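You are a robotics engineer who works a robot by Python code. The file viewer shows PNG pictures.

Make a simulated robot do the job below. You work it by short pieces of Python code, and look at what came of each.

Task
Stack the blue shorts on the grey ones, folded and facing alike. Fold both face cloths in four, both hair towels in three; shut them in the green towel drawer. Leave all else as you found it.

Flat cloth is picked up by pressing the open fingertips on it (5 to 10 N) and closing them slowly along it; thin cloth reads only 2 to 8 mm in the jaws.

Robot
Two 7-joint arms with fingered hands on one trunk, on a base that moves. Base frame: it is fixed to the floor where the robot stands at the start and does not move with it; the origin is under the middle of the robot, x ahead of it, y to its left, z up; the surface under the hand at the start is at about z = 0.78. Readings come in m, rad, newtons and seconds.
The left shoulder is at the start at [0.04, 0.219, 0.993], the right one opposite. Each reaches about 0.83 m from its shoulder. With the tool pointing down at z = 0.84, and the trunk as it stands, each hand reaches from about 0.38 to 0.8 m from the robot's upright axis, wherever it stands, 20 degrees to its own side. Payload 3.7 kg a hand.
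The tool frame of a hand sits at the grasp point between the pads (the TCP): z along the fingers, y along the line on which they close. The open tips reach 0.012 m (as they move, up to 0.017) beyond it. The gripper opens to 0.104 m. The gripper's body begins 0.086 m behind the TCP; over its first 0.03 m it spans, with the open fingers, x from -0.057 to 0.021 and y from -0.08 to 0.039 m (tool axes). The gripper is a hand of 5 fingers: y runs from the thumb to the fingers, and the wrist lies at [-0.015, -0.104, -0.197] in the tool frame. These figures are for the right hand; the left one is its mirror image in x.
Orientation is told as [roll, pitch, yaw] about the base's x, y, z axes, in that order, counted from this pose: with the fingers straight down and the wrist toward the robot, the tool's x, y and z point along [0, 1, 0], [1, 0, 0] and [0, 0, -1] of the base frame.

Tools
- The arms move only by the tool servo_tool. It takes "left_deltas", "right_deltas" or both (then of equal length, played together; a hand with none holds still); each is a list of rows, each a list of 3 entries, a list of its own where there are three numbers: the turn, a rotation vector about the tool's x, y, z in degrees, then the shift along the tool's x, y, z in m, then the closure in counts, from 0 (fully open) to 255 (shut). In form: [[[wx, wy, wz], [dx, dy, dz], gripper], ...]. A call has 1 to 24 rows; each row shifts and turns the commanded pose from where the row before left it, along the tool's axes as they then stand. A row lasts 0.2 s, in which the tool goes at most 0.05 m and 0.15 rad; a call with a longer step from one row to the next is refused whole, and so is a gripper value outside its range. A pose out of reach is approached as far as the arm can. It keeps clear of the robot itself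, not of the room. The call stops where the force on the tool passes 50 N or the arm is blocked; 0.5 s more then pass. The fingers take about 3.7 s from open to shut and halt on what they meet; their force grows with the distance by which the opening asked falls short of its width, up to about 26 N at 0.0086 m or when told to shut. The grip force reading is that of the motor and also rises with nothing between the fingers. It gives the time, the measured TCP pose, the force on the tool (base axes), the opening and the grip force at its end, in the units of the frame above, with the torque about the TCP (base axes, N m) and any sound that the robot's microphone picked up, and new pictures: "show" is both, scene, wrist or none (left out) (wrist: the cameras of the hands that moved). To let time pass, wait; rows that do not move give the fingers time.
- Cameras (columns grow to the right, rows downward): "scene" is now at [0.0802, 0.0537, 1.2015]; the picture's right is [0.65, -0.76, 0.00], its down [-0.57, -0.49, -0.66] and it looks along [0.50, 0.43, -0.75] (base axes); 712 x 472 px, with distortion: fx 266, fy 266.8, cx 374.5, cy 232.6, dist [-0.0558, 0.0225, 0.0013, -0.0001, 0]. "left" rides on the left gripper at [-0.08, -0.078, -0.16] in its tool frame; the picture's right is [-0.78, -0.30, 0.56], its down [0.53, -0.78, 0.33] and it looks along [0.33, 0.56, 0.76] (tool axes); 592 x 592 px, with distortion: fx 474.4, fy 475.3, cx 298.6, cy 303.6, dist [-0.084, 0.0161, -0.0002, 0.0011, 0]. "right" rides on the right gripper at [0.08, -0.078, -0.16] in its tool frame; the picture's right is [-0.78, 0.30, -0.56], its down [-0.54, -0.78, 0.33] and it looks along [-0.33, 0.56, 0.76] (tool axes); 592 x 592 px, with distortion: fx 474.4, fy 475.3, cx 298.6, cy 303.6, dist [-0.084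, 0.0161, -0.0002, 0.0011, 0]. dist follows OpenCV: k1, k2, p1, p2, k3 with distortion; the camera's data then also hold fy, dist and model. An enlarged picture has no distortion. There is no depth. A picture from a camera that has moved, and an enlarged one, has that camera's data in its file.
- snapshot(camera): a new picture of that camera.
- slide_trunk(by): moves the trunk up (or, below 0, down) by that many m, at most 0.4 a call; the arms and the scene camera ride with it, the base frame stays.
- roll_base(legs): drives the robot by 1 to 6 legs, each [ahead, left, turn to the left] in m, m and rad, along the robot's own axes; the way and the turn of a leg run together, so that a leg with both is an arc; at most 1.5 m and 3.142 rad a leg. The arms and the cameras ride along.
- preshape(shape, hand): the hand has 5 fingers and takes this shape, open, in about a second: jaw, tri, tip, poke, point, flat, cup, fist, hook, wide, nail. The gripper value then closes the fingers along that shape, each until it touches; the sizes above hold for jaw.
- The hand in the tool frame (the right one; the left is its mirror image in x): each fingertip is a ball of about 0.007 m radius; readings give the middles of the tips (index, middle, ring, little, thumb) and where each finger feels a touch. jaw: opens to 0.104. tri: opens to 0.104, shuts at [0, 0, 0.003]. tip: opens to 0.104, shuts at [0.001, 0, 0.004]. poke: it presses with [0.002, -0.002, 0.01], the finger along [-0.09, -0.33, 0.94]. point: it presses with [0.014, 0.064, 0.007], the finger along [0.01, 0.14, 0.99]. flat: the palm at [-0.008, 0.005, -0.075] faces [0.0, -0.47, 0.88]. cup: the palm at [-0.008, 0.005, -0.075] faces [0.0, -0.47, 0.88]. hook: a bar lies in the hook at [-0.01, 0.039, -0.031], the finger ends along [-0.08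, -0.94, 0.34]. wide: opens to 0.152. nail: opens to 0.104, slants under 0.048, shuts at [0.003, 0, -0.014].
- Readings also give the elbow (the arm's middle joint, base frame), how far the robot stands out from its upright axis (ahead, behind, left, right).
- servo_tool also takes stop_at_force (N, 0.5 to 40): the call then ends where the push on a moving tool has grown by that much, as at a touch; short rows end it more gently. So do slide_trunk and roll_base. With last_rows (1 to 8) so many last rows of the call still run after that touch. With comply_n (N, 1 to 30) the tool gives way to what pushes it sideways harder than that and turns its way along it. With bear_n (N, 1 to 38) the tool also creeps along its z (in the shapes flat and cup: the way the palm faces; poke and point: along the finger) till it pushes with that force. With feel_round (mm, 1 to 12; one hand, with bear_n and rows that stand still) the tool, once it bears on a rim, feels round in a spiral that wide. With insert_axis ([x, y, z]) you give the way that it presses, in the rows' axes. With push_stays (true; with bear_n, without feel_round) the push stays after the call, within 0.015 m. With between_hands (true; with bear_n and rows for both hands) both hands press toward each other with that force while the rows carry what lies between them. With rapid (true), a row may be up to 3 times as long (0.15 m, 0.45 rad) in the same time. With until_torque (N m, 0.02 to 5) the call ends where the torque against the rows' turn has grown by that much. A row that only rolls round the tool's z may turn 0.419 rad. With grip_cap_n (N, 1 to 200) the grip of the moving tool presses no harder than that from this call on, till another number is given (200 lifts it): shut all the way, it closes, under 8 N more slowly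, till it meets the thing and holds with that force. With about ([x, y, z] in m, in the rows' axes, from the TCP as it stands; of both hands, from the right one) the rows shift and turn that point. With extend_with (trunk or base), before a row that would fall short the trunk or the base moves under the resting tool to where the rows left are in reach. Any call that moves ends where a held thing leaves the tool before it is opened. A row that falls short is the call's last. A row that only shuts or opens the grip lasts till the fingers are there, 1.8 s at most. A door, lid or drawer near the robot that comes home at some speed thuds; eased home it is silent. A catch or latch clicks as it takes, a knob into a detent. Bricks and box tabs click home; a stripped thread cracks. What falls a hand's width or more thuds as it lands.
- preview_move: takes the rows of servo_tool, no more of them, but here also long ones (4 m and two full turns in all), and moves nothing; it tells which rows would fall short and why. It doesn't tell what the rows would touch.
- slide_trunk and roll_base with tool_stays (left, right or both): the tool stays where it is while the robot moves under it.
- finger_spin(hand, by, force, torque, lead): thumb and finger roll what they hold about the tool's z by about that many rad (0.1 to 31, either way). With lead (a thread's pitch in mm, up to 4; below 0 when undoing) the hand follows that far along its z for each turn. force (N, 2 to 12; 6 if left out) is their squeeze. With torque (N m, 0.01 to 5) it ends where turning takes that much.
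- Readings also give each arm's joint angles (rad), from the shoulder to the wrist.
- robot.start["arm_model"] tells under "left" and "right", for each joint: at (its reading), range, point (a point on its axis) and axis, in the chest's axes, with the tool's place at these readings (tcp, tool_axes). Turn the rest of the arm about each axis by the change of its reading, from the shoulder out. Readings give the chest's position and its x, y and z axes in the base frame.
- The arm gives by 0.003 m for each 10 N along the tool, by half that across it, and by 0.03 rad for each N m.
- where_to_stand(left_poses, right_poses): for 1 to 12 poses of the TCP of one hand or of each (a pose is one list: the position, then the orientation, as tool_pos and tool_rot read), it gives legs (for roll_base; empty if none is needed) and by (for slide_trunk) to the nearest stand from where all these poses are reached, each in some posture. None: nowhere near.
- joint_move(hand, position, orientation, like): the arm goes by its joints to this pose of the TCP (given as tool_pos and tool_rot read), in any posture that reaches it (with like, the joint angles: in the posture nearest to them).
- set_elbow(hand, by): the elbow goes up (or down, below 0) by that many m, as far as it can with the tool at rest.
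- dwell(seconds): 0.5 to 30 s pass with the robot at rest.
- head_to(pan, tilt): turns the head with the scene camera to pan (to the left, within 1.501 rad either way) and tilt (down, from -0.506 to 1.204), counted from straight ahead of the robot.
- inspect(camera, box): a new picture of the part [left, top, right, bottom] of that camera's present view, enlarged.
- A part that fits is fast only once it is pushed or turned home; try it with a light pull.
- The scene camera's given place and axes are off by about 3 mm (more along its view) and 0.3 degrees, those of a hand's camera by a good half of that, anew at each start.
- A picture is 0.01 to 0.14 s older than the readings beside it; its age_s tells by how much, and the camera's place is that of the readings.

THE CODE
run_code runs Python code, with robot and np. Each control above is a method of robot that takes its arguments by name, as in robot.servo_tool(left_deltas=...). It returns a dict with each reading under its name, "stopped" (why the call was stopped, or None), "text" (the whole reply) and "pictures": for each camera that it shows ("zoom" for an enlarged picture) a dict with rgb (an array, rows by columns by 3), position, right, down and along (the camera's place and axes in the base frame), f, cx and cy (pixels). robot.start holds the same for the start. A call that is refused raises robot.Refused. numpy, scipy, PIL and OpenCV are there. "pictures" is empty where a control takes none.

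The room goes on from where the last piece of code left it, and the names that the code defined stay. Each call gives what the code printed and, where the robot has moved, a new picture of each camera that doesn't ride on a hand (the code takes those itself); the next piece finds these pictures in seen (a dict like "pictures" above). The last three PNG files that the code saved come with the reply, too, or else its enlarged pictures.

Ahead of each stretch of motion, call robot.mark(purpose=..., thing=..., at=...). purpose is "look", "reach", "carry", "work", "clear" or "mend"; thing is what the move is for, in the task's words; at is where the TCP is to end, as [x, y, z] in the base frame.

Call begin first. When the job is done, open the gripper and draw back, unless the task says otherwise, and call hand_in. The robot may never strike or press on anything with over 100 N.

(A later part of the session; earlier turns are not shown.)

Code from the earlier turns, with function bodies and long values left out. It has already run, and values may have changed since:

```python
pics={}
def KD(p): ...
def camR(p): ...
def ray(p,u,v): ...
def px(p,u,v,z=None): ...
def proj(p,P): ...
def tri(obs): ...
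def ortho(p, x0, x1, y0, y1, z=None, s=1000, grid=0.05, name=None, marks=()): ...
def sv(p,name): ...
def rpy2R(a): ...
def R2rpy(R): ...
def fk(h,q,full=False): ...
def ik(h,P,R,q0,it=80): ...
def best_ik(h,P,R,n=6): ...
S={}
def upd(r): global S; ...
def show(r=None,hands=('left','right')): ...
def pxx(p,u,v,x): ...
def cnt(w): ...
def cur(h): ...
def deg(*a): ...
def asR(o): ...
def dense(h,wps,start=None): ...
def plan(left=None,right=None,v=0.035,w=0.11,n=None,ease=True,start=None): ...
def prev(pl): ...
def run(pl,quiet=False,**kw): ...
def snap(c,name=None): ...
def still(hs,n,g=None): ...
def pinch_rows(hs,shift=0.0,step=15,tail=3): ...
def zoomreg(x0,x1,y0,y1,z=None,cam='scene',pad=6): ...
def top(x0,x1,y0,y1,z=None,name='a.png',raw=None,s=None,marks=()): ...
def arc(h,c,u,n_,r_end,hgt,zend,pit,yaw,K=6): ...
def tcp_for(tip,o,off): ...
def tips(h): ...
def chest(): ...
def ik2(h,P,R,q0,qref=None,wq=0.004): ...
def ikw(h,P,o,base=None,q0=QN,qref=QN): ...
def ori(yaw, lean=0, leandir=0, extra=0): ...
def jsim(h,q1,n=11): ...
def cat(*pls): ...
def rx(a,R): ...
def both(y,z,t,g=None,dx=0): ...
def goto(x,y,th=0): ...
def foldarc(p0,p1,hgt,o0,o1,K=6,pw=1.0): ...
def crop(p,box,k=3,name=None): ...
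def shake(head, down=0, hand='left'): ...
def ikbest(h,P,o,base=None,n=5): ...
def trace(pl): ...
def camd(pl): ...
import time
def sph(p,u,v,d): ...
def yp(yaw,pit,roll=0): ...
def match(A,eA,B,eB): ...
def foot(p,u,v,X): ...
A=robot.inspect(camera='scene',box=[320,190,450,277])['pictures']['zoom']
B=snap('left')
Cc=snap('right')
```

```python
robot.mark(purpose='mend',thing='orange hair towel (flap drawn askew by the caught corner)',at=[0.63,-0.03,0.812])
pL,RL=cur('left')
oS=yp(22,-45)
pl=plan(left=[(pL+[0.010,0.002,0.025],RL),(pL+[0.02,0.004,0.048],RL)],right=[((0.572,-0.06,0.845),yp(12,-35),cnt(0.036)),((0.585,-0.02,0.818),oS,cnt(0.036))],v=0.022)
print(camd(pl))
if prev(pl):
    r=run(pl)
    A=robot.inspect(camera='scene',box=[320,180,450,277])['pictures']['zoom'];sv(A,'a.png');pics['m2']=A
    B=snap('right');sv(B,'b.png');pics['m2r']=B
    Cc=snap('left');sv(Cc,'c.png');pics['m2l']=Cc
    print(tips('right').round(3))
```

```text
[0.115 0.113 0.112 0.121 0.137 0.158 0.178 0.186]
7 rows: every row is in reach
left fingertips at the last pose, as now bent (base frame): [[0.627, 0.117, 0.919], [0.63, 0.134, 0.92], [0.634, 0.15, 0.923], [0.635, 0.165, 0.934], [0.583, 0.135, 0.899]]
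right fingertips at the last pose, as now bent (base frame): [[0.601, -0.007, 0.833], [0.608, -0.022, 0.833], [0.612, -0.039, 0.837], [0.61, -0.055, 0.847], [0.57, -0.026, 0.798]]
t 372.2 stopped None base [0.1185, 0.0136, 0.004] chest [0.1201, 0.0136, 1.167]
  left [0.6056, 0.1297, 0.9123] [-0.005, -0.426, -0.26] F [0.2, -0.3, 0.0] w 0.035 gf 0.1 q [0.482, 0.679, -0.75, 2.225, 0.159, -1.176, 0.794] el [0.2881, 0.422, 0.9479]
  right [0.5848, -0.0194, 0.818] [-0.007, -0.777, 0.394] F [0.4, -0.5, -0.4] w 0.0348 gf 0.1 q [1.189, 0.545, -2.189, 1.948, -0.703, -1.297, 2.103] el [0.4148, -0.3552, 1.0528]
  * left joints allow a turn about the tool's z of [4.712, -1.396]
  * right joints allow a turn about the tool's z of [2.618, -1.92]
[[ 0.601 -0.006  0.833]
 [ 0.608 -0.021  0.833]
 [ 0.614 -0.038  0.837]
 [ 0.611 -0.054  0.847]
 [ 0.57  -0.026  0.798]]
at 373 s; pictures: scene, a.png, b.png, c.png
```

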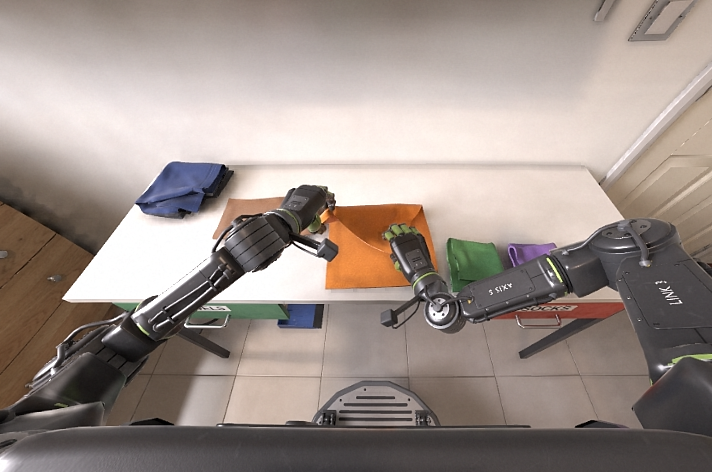

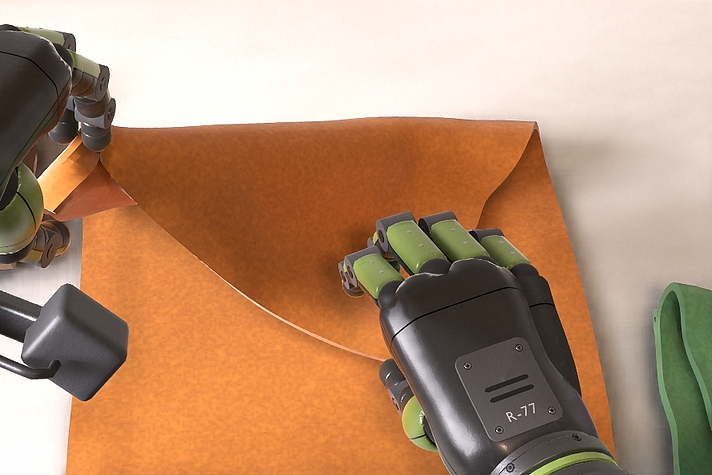

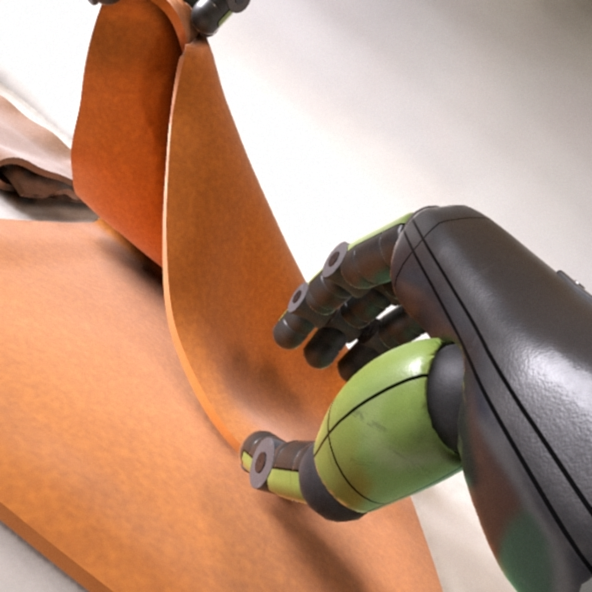

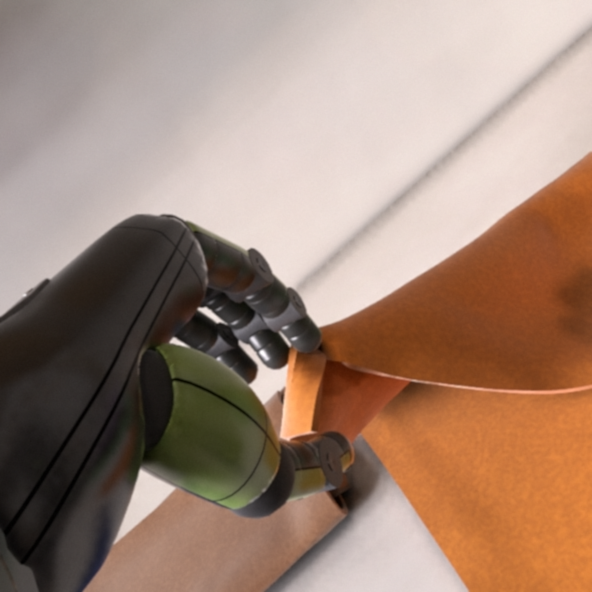

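```python
A2=dict(A);A2['position']=np.array(A['position'])+[-0.008,0.008,0]
match(A2,[(135,203),(170,237),(205,266),(240,295),(280,321),(320,340),(350,351),(385,362)],B,[(185,50),(172,110),(166,180),(165,260),(171,320),(185,362),(210,410),(240,450)])
for uv in [(185,362),(210,410),(240,450)]: print(px(B,*uv,0.783).round(3))
for uv in [(280,321),(320,340),(385,362)]: print(px(A2,*uv,0.783).round(3))
```

```text
(135, 203) [182.  63.] [0.599 0.104 0.897] 0.0
(170, 237) [169. 140.] [0.602 0.09  0.867] 0.0
(205, 266) [166. 205.] [0.603 0.074 0.843] 0.0
(240, 295) [166. 265.] [0.599 0.057 0.822] 0.0001
(280, 321) [174. 329.] [0.596 0.036 0.803] 0.0
(320, 340) [194. 379.] [0.591 0.015 0.793] 0.0
(350, 351) [213. 414.] [ 0.588 -0.001  0.788] 0.0001
(385, 362) [240. 450.] [ 0.582 -0.019  0.785] 0.0004
[0.623 0.028 0.783]
[0.599 0.002 0.783]
[ 0.587 -0.019  0.783]
[0.61  0.037 0.783]
[0.598 0.015 0.783]
[ 0.584 -0.02   0.783]
at 373 s; pictures: none, as the robot has not moved
```

```python
oS=yp(4,-48);offT=np.array([0,-0.038,0.003])
W=lambda t:tcp_for(t,oS,offT)
pl=plan(right=[(W([0.574,0.025,0.80]),yp(8,-47),cnt(0.06)),(W([0.59,0.045,0.792]),oS,cnt(0.06)),(W([0.625,0.043,0.791]),oS,cnt(0.06))],v=0.016)
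if prev(pl):
    r=run(pl)
    A=robot.inspect(camera='scene',box=[320,180,450,277])['pictures']['zoom'];sv(A,'a.png')
    B=snap('right');sv(B,'b.png')
    Cc=snap('left');sv(Cc,'c.png')
    print(tips('right').round(3))
```

```text
9 rows: every row is in reach
right fingertips at the last pose, as now bent (base frame): [[0.667, 0.051, 0.838], [0.668, 0.034, 0.838], [0.667, 0.017, 0.841], [0.66, 0.002, 0.851], [0.633, 0.043, 0.8]]
t 375.6 stopped None base [0.1185, 0.0136, 0.004] chest [0.1203, 0.0144, 1.1665]
  right [0.6481, 0.0432, 0.8214] [0.005, -0.838, 0.07] F [0.5, -0.5, -0.1] w 0.0585 gf 0.0 q [1.072, 0.201, -1.979, 1.602, -0.487, -1.525, 2.007] el [0.431, -0.25, 1.0099]
  * right joints allow a turn about the tool's z of [1.396, -2.094]
[[0.674 0.05  0.845]
 [0.676 0.035 0.847]
 [0.675 0.017 0.849]
 [0.668 0.002 0.858]
 [0.626 0.042 0.791]]
at 376 s; pictures: scene, a.png, b.png, c.png
```

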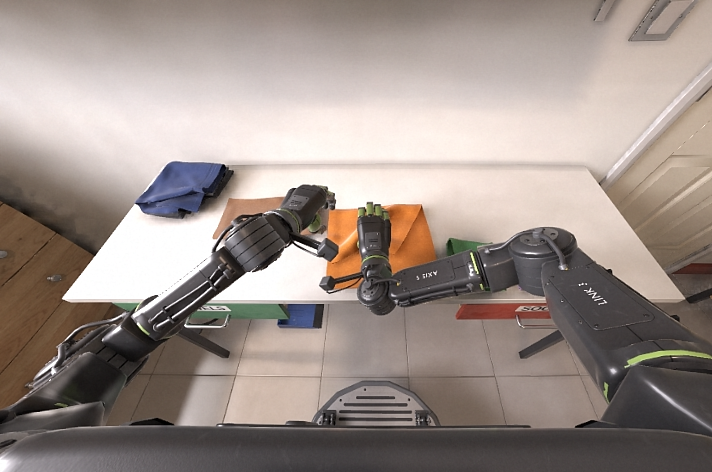

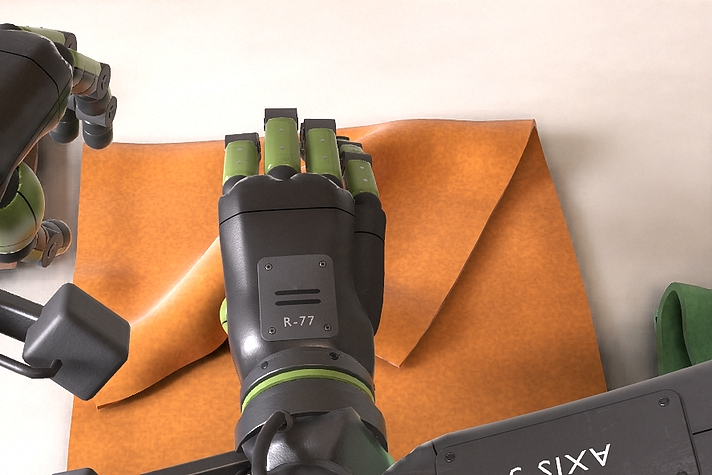

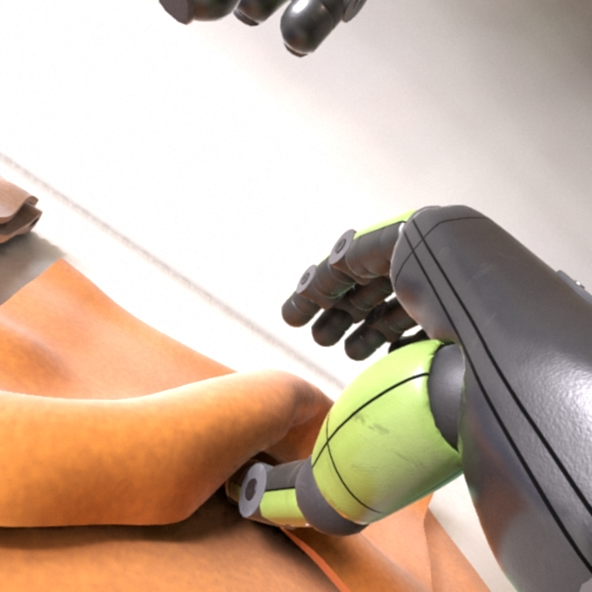

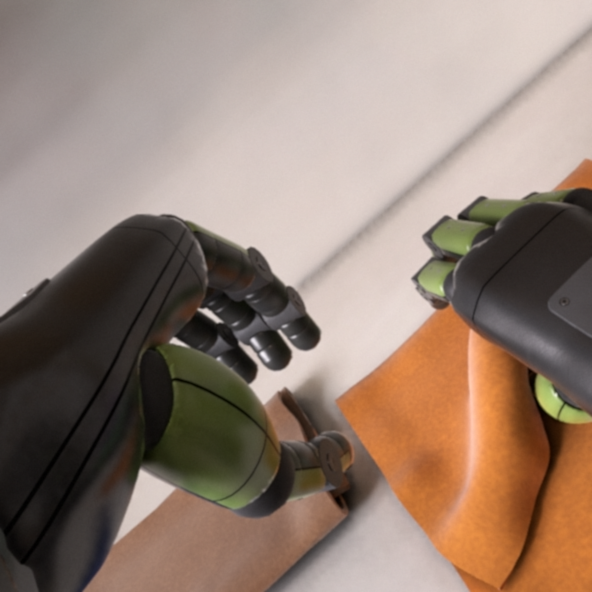

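```python
robot.mark(purpose='mend',thing='orange hair towel (take it by the near corners to hang it out again)',at=[0.51,0.113,0.79])
oN=yp(2.5,-4)
fw=np.array([np.cos(.044),np.sin(.044),0]);lf=np.array([-np.sin(.044),np.cos(.044),0])
HL=np.array([0.494,0.135,0])-0.022*lf+0.0155*fw;HR=np.array([0.499,-0.134,0])+0.024*lf+0.0155*fw
pR,RR=cur('right');pL,RL=cur('left')
pl=plan(right=[(pR+[-0.035,-0.005,0.018],RR,cnt(0.055)),((0.56,-0.05,0.85),yp(3,-28),cnt(0.045)),(HR+[0,0,0.815],oN,cnt(0.036))],
        left=[(pL+[-0.015,0,0],yp(-12,-22),cnt(0.036)),((0.55,0.125,0.875),yp(-4,-14),cnt(0.036)),(HL+[0,0,0.815],oN,cnt(0.036))],v=0.028)
print(camd(pl))
if prev(pl):
    r=run(pl)
    for h,nm,(y0,y1) in (('left','a.png',(0.05,0.19)),('right','b.png',(-0.19,-0.05))):
        ortho(snap(h),0.46,0.60,y0,y1,z=0.781,s=4500,grid=0.01,name=nm,marks=tips(h));print(tips(h).round(3))
    top(0.46,0.90,-0.22,0.22,0.785,'c.png')
```

```text
[0.158 0.154 0.146 0.133 0.11  0.087 0.07  0.06  0.057 0.059 0.062 0.063]
11 rows: every row is in reach
left fingertips at the last pose, as now bent (base frame): [[0.535, 0.108, 0.813], [0.534, 0.125, 0.813], [0.533, 0.142, 0.817], [0.534, 0.156, 0.829], [0.484, 0.111, 0.811]]
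right fingertips at the last pose, as now bent (base frame): [[0.548, -0.101, 0.814], [0.55, -0.118, 0.814], [0.55, -0.135, 0.818], [0.552, -0.149, 0.83], [0.475, -0.109, 0.809]]
t 379.0 stopped None base [0.1185, 0.0136, 0.004] chest [0.1197, 0.0128, 1.1657]
  left [0.5098, 0.1121, 0.8152] [0.005, -0.065, 0.049] F [0.1, 0.1, 0.0] w 0.0352 gf 0.1 q [0.342, 0.473, -0.888, 2.234, -0.031, -1.67, 1.005] el [0.2659, 0.3632, 0.8979]
  right [0.5124, -0.108, 0.8148] [0.003, -0.076, 0.038] F [0.8, -0.1, -0.5] w 0.0355 gf 0.2 q [1.211, 0.771, -1.841, 2.269, 0.293, -1.4, 1.703] el [0.3829, -0.4117, 1.076]
  * left joints allow a turn about the tool's z of [4.538, -0.873]
  * right joints allow a turn about the tool's z of [1.396, -1.222]
[[0.535 0.108 0.813]
 [0.535 0.124 0.813]
 [0.533 0.141 0.817]
 [0.533 0.155 0.829]
 [0.484 0.11  0.81 ]]
[[ 0.537 -0.101  0.813]
 [ 0.538 -0.118  0.813]
 [ 0.539 -0.135  0.817]
 [ 0.541 -0.15   0.828]
 [ 0.486 -0.109  0.81 ]]
at 379 s; pictures: scene, a.png, b.png, c.png
```

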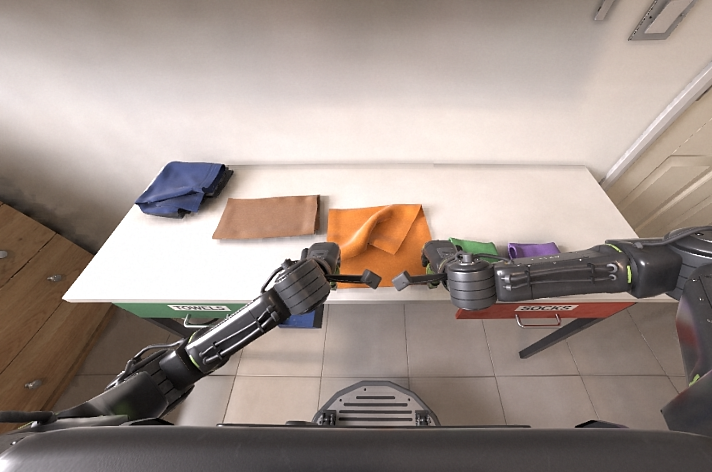

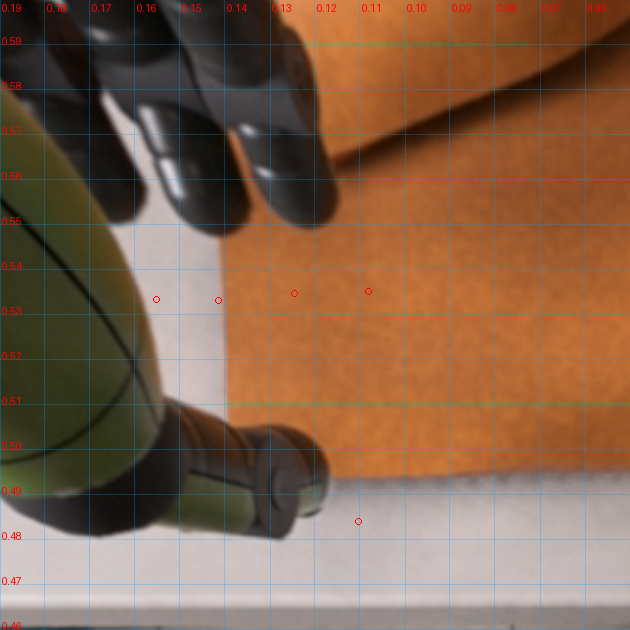

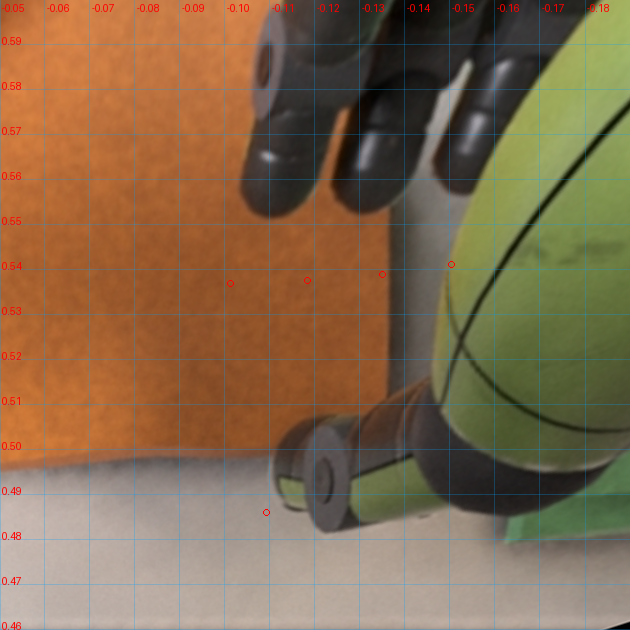

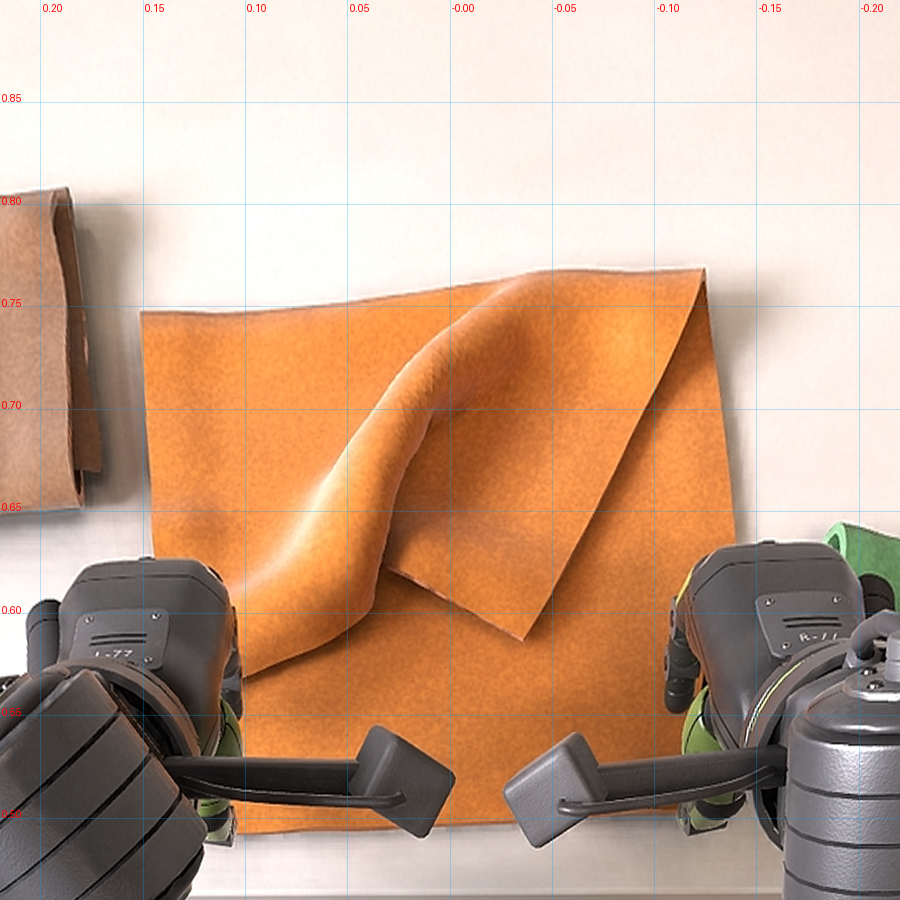

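```python
pL,_=cur('left');pR,_=cur('right')
r=run(plan(left=[((pL[0]+0.001,pL[1]+0.004,0.796),oN)],right=[((pR[0]+0.004,pR[1]-0.004,0.796),oN)],n=3),quiet=True)
hs=['left','right']
r=run(cat(still(hs,7),pinch_rows(hs,0.011,step=13)),bear_n=6,grip_cap_n=12)
print(S['left_fingertips'],S['right_fingertips'])
pL,_=cur('left');pR,_=cur('right')
def both(wps,yl,yr,yaw=0,**k):
    return plan(left=[((x,yl,z),yp(-yaw*min(1,-pt/30),pt)) for x,z,pt in wps],right=[((x,yr,z),yp(yaw*min(1,-pt/30),pt)) for x,z,pt in wps],**k)
pl=both([(0.53,0.86,-10),(0.545,1.0,-25),(0.54,1.15,-38),(0.535,1.25,-45)],pL[1]-0.002,pR[1]+0.002,yaw=10)
print(camd(pl));prev(pl)
```

```text
t 383.9 stopped None base [0.1184, 0.0136, 0.004] chest [0.118, 0.0131, 1.1664]
  left [0.5225, 0.1166, 0.7874] [-0.007, -0.077, 0.04] F [-0.9, -0.3, 6.0] w 0.0135 gf 11.3 q [0.309, 0.497, -0.885, 2.143, -0.045, -1.524, 1.016] el [0.2561, 0.371, 0.898]
  right [0.5281, -0.1112, 0.789] [0.0, -0.075, 0.042] F [-1.1, 0.4, 5.6] w 0.0158 gf 11.6 q [1.182, 0.756, -1.862, 2.162, 0.255, -1.312, 1.698] el [0.3833, -0.4091, 1.0689]
  * left_mean force [-0.87, -0.22, 6.16]
  * right_mean force [-1.36, 0.3, 6.04]
  * left joints allow a turn about the tool's z of [4.538, -1.047]
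  * right joints allow a turn about the tool's z of [1.571, -1.222]
[[-0.0058, 0.0106, 0.0023], [0.0102, 0.0114, 0.0016], [0.0282, 0.0092, -0.0008], [0.0433, 0.0108, -0.0123], [-0.0011, -0.0058, -0.0002]] [[0.0066, 0.0118, 0.0028], [-0.0104, 0.013, 0.0034], [-0.0269, 0.0098, -0.0005], [-0.0417, 0.0119, -0.0117], [0.0021, -0.0076, 0.0014]]
[0.069 0.07  0.072 0.077 0.084 0.091 0.098 0.106 0.11  0.113 0.117 0.121
 0.123 0.124 0.124 0.125]
15 rows: left hand would fall short: row 8, 9, 10, 11 (row 8: joint 4 at its end (1 is at the shoulder); short by 0.022 m and 0.035 rad; another posture of the arm reaches the last pose; with extend_with the robot looks for a place from which the rows are in reach)
right hand would fall short: row 7, 8, 9, 10, 11 (row 7: joint 4 at its end (1 is at the shoulder); short by 0.012 m and 0.017 rad; another posture of the arm reaches the last pose; with extend_with the robot looks for a place from which the rows are in reach)
left fingertips at the last pose, as now bent (base frame): [[0.546, 0.105, 1.252], [0.549, 0.122, 1.253], [0.549, 0.14, 1.253], [0.544, 0.155, 1.263], [0.534, 0.112, 1.243]]
right fingertips at the last pose, as now bent (base frame): [[0.547, -0.1, 1.254], [0.551, -0.116, 1.254], [0.55, -0.134, 1.254], [0.545, -0.15, 1.264], [0.533, -0.107, 1.241]]
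at 384 s; pictures: scene
```

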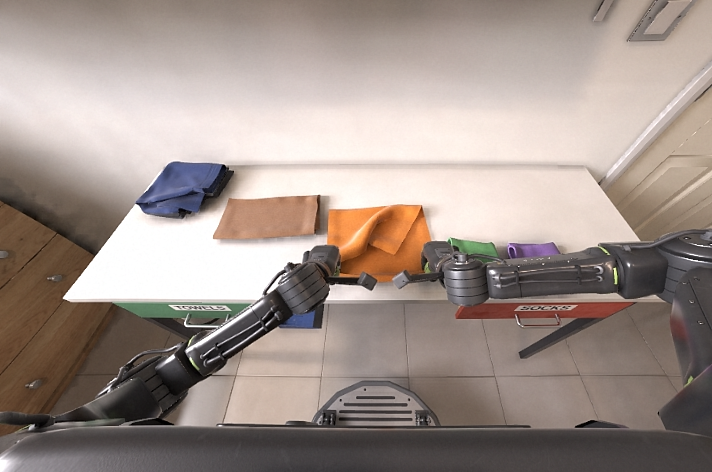

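```python
pl=both([(0.54,0.86,-10),(0.585,1.0,-22),(0.575,1.15,-34),(0.545,1.255,-42)],pL[1]-0.002,pR[1]+0.002,yaw=8,v=0.03)
print(camd(pl))
if prev(pl):
    robot.mark(purpose='mend',thing='orange hair towel (hang it out and lay it flat again)',at=[0.545,0.114,1.255])
    r=run(pl)
    time.sleep(1.5)
    z=robot.inspect(camera='scene',box=[250,60,510,320])['pictures']['zoom'];sv(z,'a.png');pics['r1']=z
```

```text
[0.069 0.07  0.07  0.073 0.076 0.079 0.083 0.087 0.09  0.094 0.097 0.1
 0.103 0.107 0.109 0.11  0.11  0.111 0.111]
18 rows: every row is in reach
left fingertips at the last pose, as now bent (base frame): [[0.557, 0.106, 1.257], [0.559, 0.123, 1.257], [0.559, 0.14, 1.258], [0.554, 0.156, 1.268], [0.544, 0.112, 1.248]]
right fingertips at the last pose, as now bent (base frame): [[0.558, -0.101, 1.258], [0.561, -0.117, 1.259], [0.56, -0.135, 1.259], [0.555, -0.15, 1.269], [0.543, -0.108, 1.246]]
t 388.6 stopped None base [0.1185, 0.0136, 0.004] chest [0.1203, 0.0129, 1.1675]
  left [0.5484, 0.113, 1.2517] [-0.002, -0.726, -0.134] F [0.1, -0.3, -0.2] w 0.0092 gf 11.7 q [1.457, 0.459, -0.658, 2.41, 0.579, -2.016, 0.977] el [0.4469, 0.3631, 1.1512]
  right [0.549, -0.109, 1.2525] [-0.002, -0.724, 0.141] F [0.4, -0.1, -0.8] w 0.0063 gf 12.1 q [2.033, 0.887, -1.279, 2.429, 0.899, -1.548, 1.389] el [0.3499, -0.4391, 1.269]
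  * left joints allow a turn about the tool's z of [4.363, -1.92]
  * right joints allow a turn about the tool's z of [1.571, -4.189]
at 390 s; pictures: scene, a.png
```

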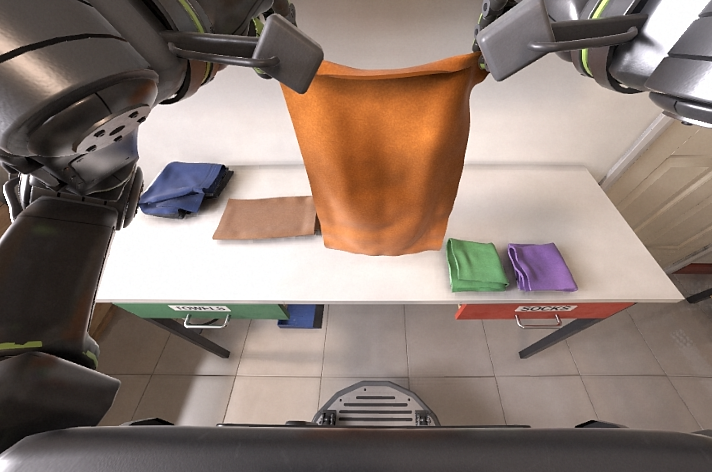

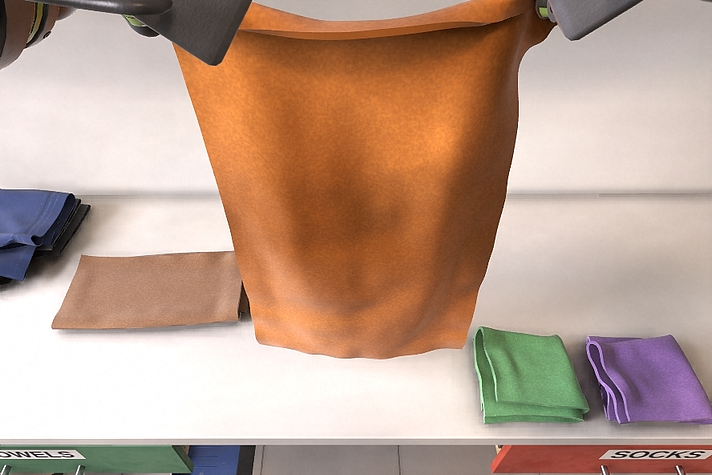

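```python
for u,v in [(257,345),(370,358),(463,347)]: print(px(z,u,v,0.835).round(3))
YL,YR=0.114,-0.109
pl=both([(0.556,1.21,-42),(0.59,1.178,-41),(0.655,1.135,-40)],YL,YR,yaw=6,v=0.025)
if prev(pl):
    r=run(pl)
    z=robot.inspect(camera='scene',box=[280,120,490,300])['pictures']['zoom'];sv(z,'a.png');pics['r2']=z
    ortho(z,0.46,0.80,-0.22,0.22,z=0.781,s=2000,name='b.png')
```

```text
[0.574 0.135 0.835]
[ 0.554 -0.018  0.835]
[ 0.572 -0.144  0.835]
9 rows: every row is in reach
left fingertips at the last pose, as now bent (base frame): [[0.666, 0.108, 1.14], [0.665, 0.125, 1.139], [0.662, 0.142, 1.139], [0.658, 0.158, 1.15], [0.651, 0.113, 1.133]]
right fingertips at the last pose, as now bent (base frame): [[0.666, -0.101, 1.14], [0.666, -0.118, 1.138], [0.661, -0.135, 1.138], [0.657, -0.151, 1.149], [0.652, -0.108, 1.132]]
t 394.9 stopped None base [0.1185, 0.0136, 0.004] chest [0.1213, 0.013, 1.167]
  left [0.6547, 0.115, 1.1348] [0.009, -0.698, -0.114] F [0.0, -0.1, -0.1] w 0.0092 gf 11.9 q [1.208, 0.639, -0.955, 2.229, 0.281, -1.518, 1.054] el [0.4079, 0.409, 1.084]
  right [0.6547, -0.1088, 1.135] [0.001, -0.7, 0.103] F [0.6, -0.2, -1.2] w 0.0063 gf 11.5 q [1.717, 0.852, -1.532, 2.253, 0.412, -1.326, 1.459] el [0.3809, -0.4299, 1.2011]
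  * left joints allow a turn about the tool's z of [4.189, -0.524]
  * right joints allow a turn about the tool's z of [1.571, -1.047]
at 395 s; pictures: scene, a.png, b.png
```

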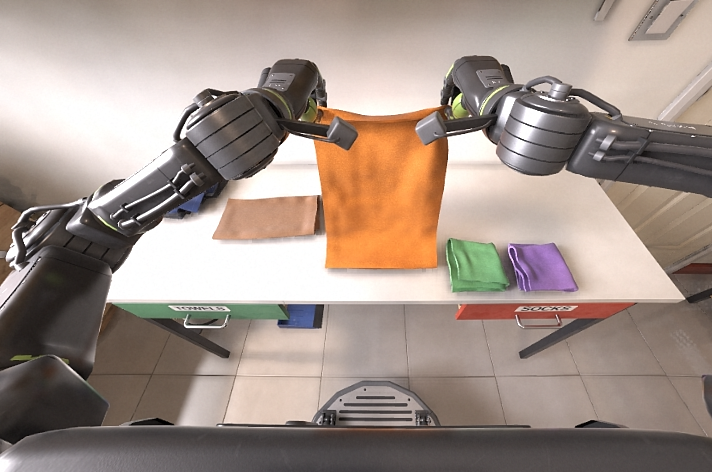

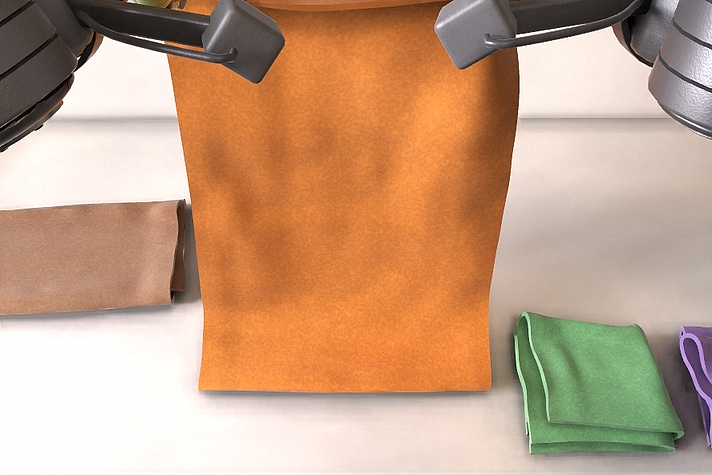

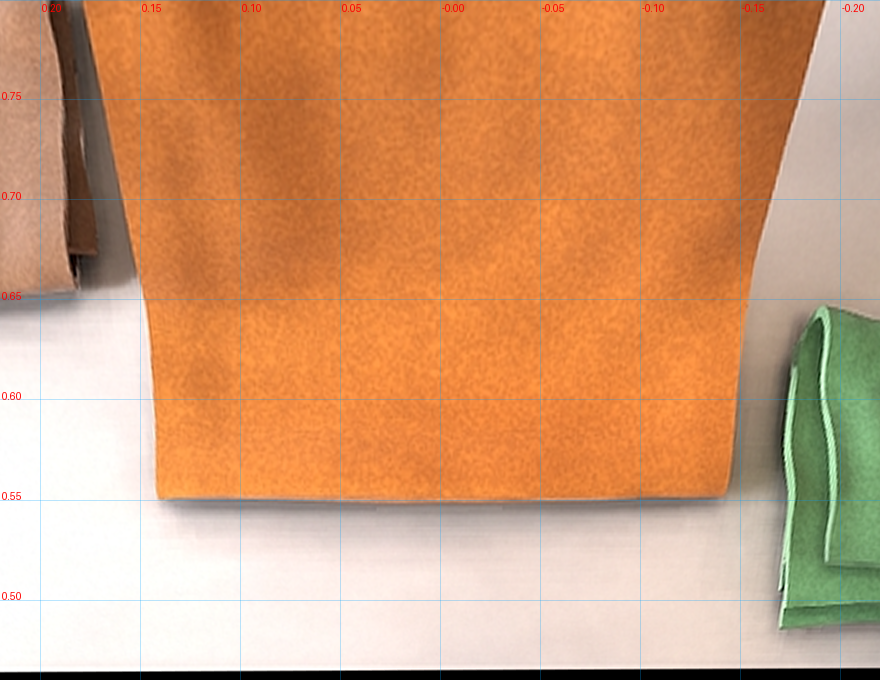

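```python
pl=both([(0.72,1.07,-38),(0.79,1.0,-35),(0.848,0.935,-32),(0.875,0.895,-30)],YL,YR,yaw=3,v=0.03)
if prev(pl):
    r=run(pl)
    pics['of2']=top(0.46,0.98,-0.26,0.26,0.781,'a.png',raw='b.png')
    sv(snap('left'),'c.png')
```

```text
13 rows: every row is in reach
left fingertips at the last pose, as now bent (base frame): [[0.887, 0.107, 0.898], [0.886, 0.124, 0.898], [0.882, 0.141, 0.898], [0.879, 0.157, 0.91], [0.871, 0.112, 0.893]]
right fingertips at the last pose, as now bent (base frame): [[0.888, -0.102, 0.898], [0.885, -0.119, 0.897], [0.881, -0.135, 0.898], [0.877, -0.151, 0.909], [0.872, -0.107, 0.892]]
t 399.4 stopped None base [0.1185, 0.0136, 0.004] chest [0.1225, 0.0132, 1.1669]
  left [0.8747, 0.1134, 0.8949] [-0.007, -0.523, -0.053] F [0.0, -0.2, -0.2] w 0.009 gf 12.2 q [1.087, 0.264, -1.124, 1.0, 0.094, -0.675, 1.052] el [0.437, 0.299, 1.03]
  right [0.875, -0.1079, 0.8948] [0.003, -0.524, 0.058] F [0.5, -0.2, -0.5] w 0.006 gf 11.8 q [1.333, 0.365, -1.662, 1.031, 0.213, -0.614, 1.468] el [0.454, -0.299, 1.094]
  * left joints allow a turn about the tool's z of [0.524, -1.047]
  * right joints allow a turn about the tool's z of [1.222, -1.047]
at 399 s; pictures: scene, a.png, b.png, c.png
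```

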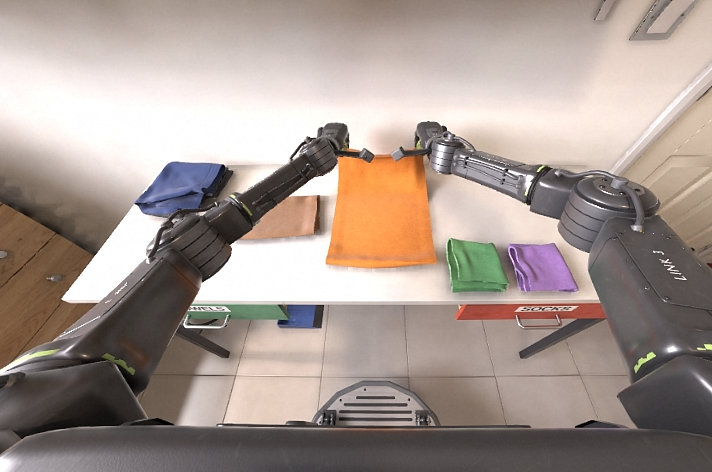

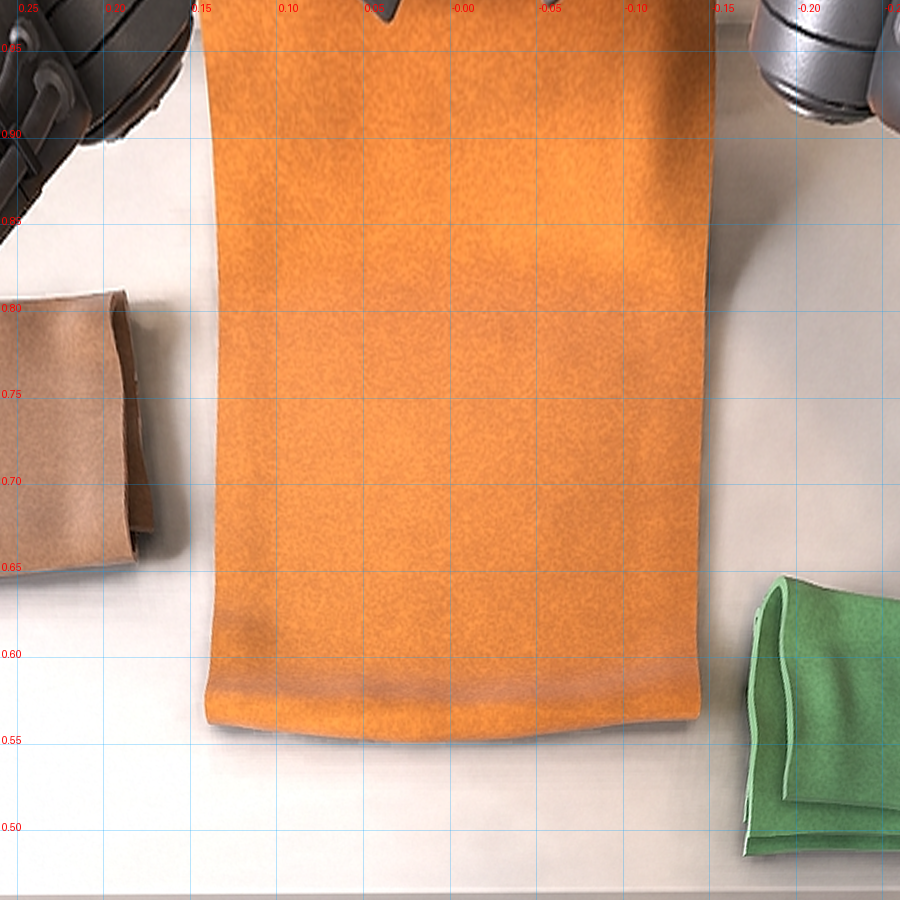

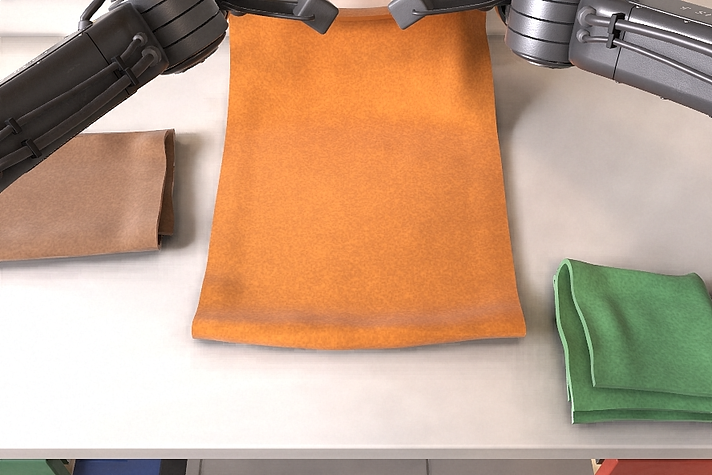

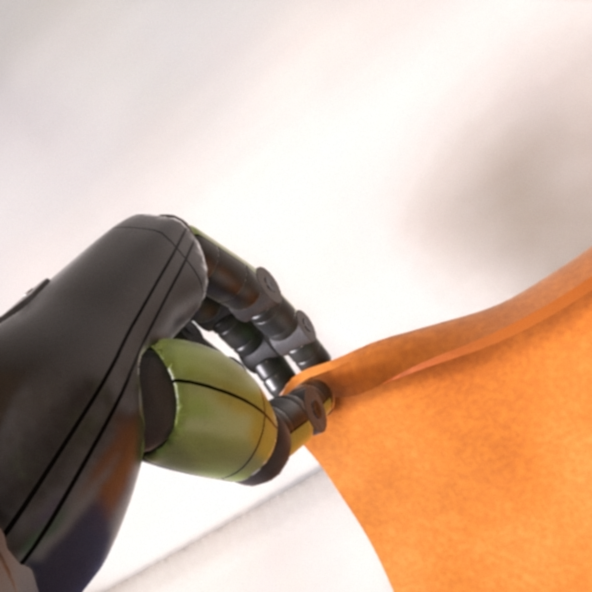

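```python
sv(robot.inspect(camera='scene',box=[315,240,385,286])['pictures']['zoom'],'a.png')
sv(robot.inspect(camera='scene',box=[385,240,455,286])['pictures']['zoom'],'b.png')
```

```text
at 399 s; pictures: a.png, b.png
```

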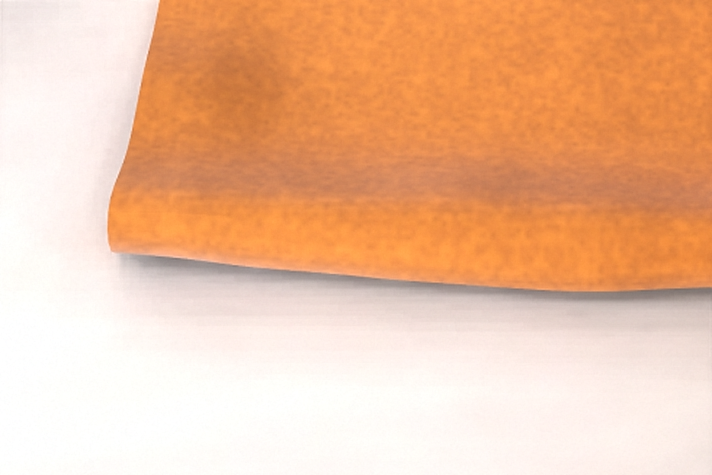

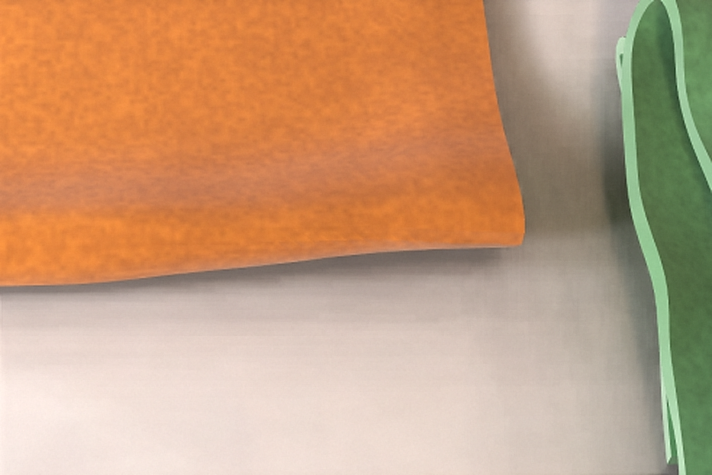

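```python
pl=both([(0.893,0.945,-34)],YL,YR,yaw=3,v=0.012)
if prev(pl):
    r=run(pl)
    pics['of3']=top(0.46,0.98,-0.26,0.26,0.781,'a.png')
    sv(robot.inspect(camera='scene',box=[315,210,445,296])['pictures']['zoom'],'b.png')
```

```text
6 rows: every row is in reach
left fingertips at the last pose, as now bent (base frame): [[0.905, 0.108, 0.949], [0.904, 0.125, 0.948], [0.899, 0.142, 0.949], [0.896, 0.157, 0.96], [0.89, 0.113, 0.943]]
right fingertips at the last pose, as now bent (base frame): [[0.905, -0.103, 0.949], [0.903, -0.12, 0.948], [0.898, -0.136, 0.948], [0.894, -0.152, 0.959], [0.889, -0.109, 0.942]]
t 401.1 stopped None base [0.1185, 0.0136, 0.004] chest [0.1227, 0.013, 1.1673]
  left [0.8934, 0.1136, 0.945] [0.002, -0.59, -0.051] F [0.0, -0.2, -0.2] w 0.009 gf 11.7 q [1.148, 0.251, -1.1, 0.988, 0.084, -0.682, 1.033] el [0.445, 0.295, 1.0489]
  right [0.8934, -0.109, 0.9451] [0.0, -0.588, 0.051] F [0.2, -0.2, -0.9] w 0.006 gf 12.4 q [1.403, 0.36, -1.66, 1.023, 0.225, -0.616, 1.461] el [0.458, -0.298, 1.115]
  * left joints allow a turn about the tool's z of [0.524, -1.047]
  * right joints allow a turn about the tool's z of [1.222, -1.047]
at 402 s; pictures: scene, a.png, b.png
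```

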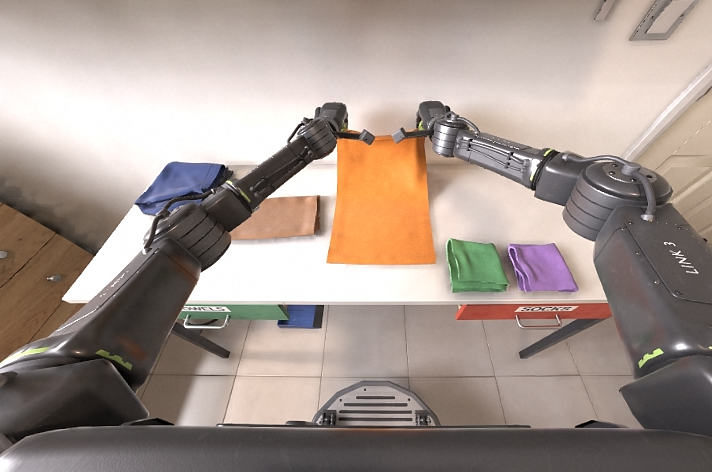

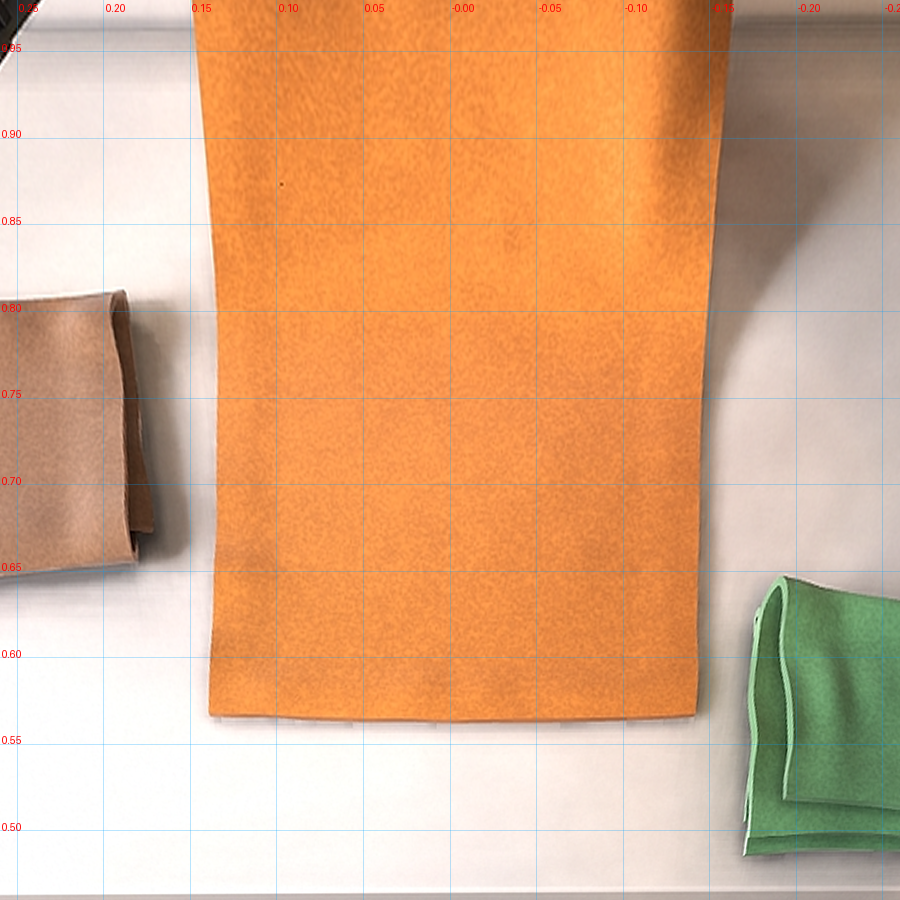

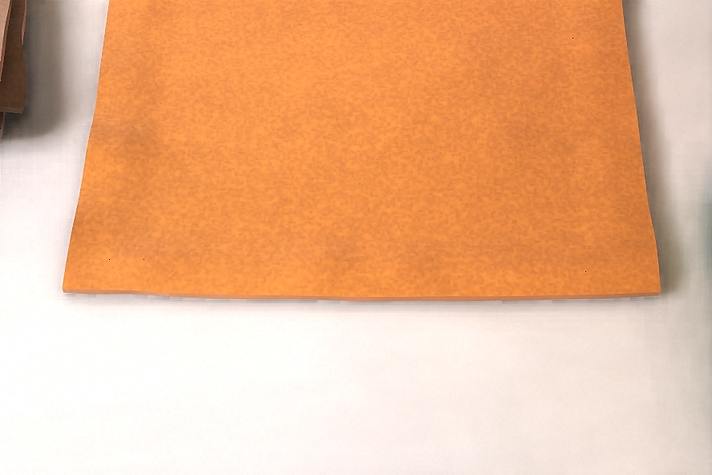

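```python
pl=both([(0.888,0.90,-34),(0.858,0.885,-38),(0.818,0.868,-43),(0.785,0.84,-47),(0.77,0.813,-50)],YL,YR,yaw=2,v=0.02)
if prev(pl):
    robot.mark(purpose='work',thing='orange hair towel (fold the far third in)',at=[0.77,YL,0.813])
    r=run(pl)
    top(0.52,0.94,-0.21,0.21,0.79,'a.png',raw='b.png')
    sv(snap('right'),'c.png')
```

```text
12 rows: every row is in reach
left fingertips at the last pose, as now bent (base frame): [[0.781, 0.108, 0.819], [0.779, 0.125, 0.819], [0.775, 0.142, 0.818], [0.768, 0.158, 0.828], [0.768, 0.114, 0.81]]
right fingertips at the last pose, as now bent (base frame): [[0.781, -0.103, 0.819], [0.779, -0.12, 0.818], [0.774, -0.136, 0.816], [0.767, -0.153, 0.826], [0.768, -0.109, 0.809]]
t 405.1 stopped None base [0.1185, 0.0136, 0.004] chest [0.1211, 0.013, 1.166]
  left [0.7703, 0.1149, 0.8131] [0.009, -0.874, -0.038] F [0.3, -0.3, 0.0] w 0.009 gf 12.4 q [0.6, 0.36, -1.038, 1.319, -0.976, -0.747, 1.745] el [0.3369, 0.328, 0.9221]
  right [0.7693, -0.109, 0.8128] [-0.005, -0.878, 0.035] F [0.6, -0.4, -0.5] w 0.0053 gf 12.1 q [0.944, 0.494, -1.634, 1.347, -0.75, -1.005, 2.077] el [0.392, -0.338, 0.996]
  * left joints allow a turn about the tool's z of [5.585, -1.92]
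  * right joints allow a turn about the tool's z of [2.793, -1.222]
at 405 s; pictures: scene, a.png, b.png, c.png
```

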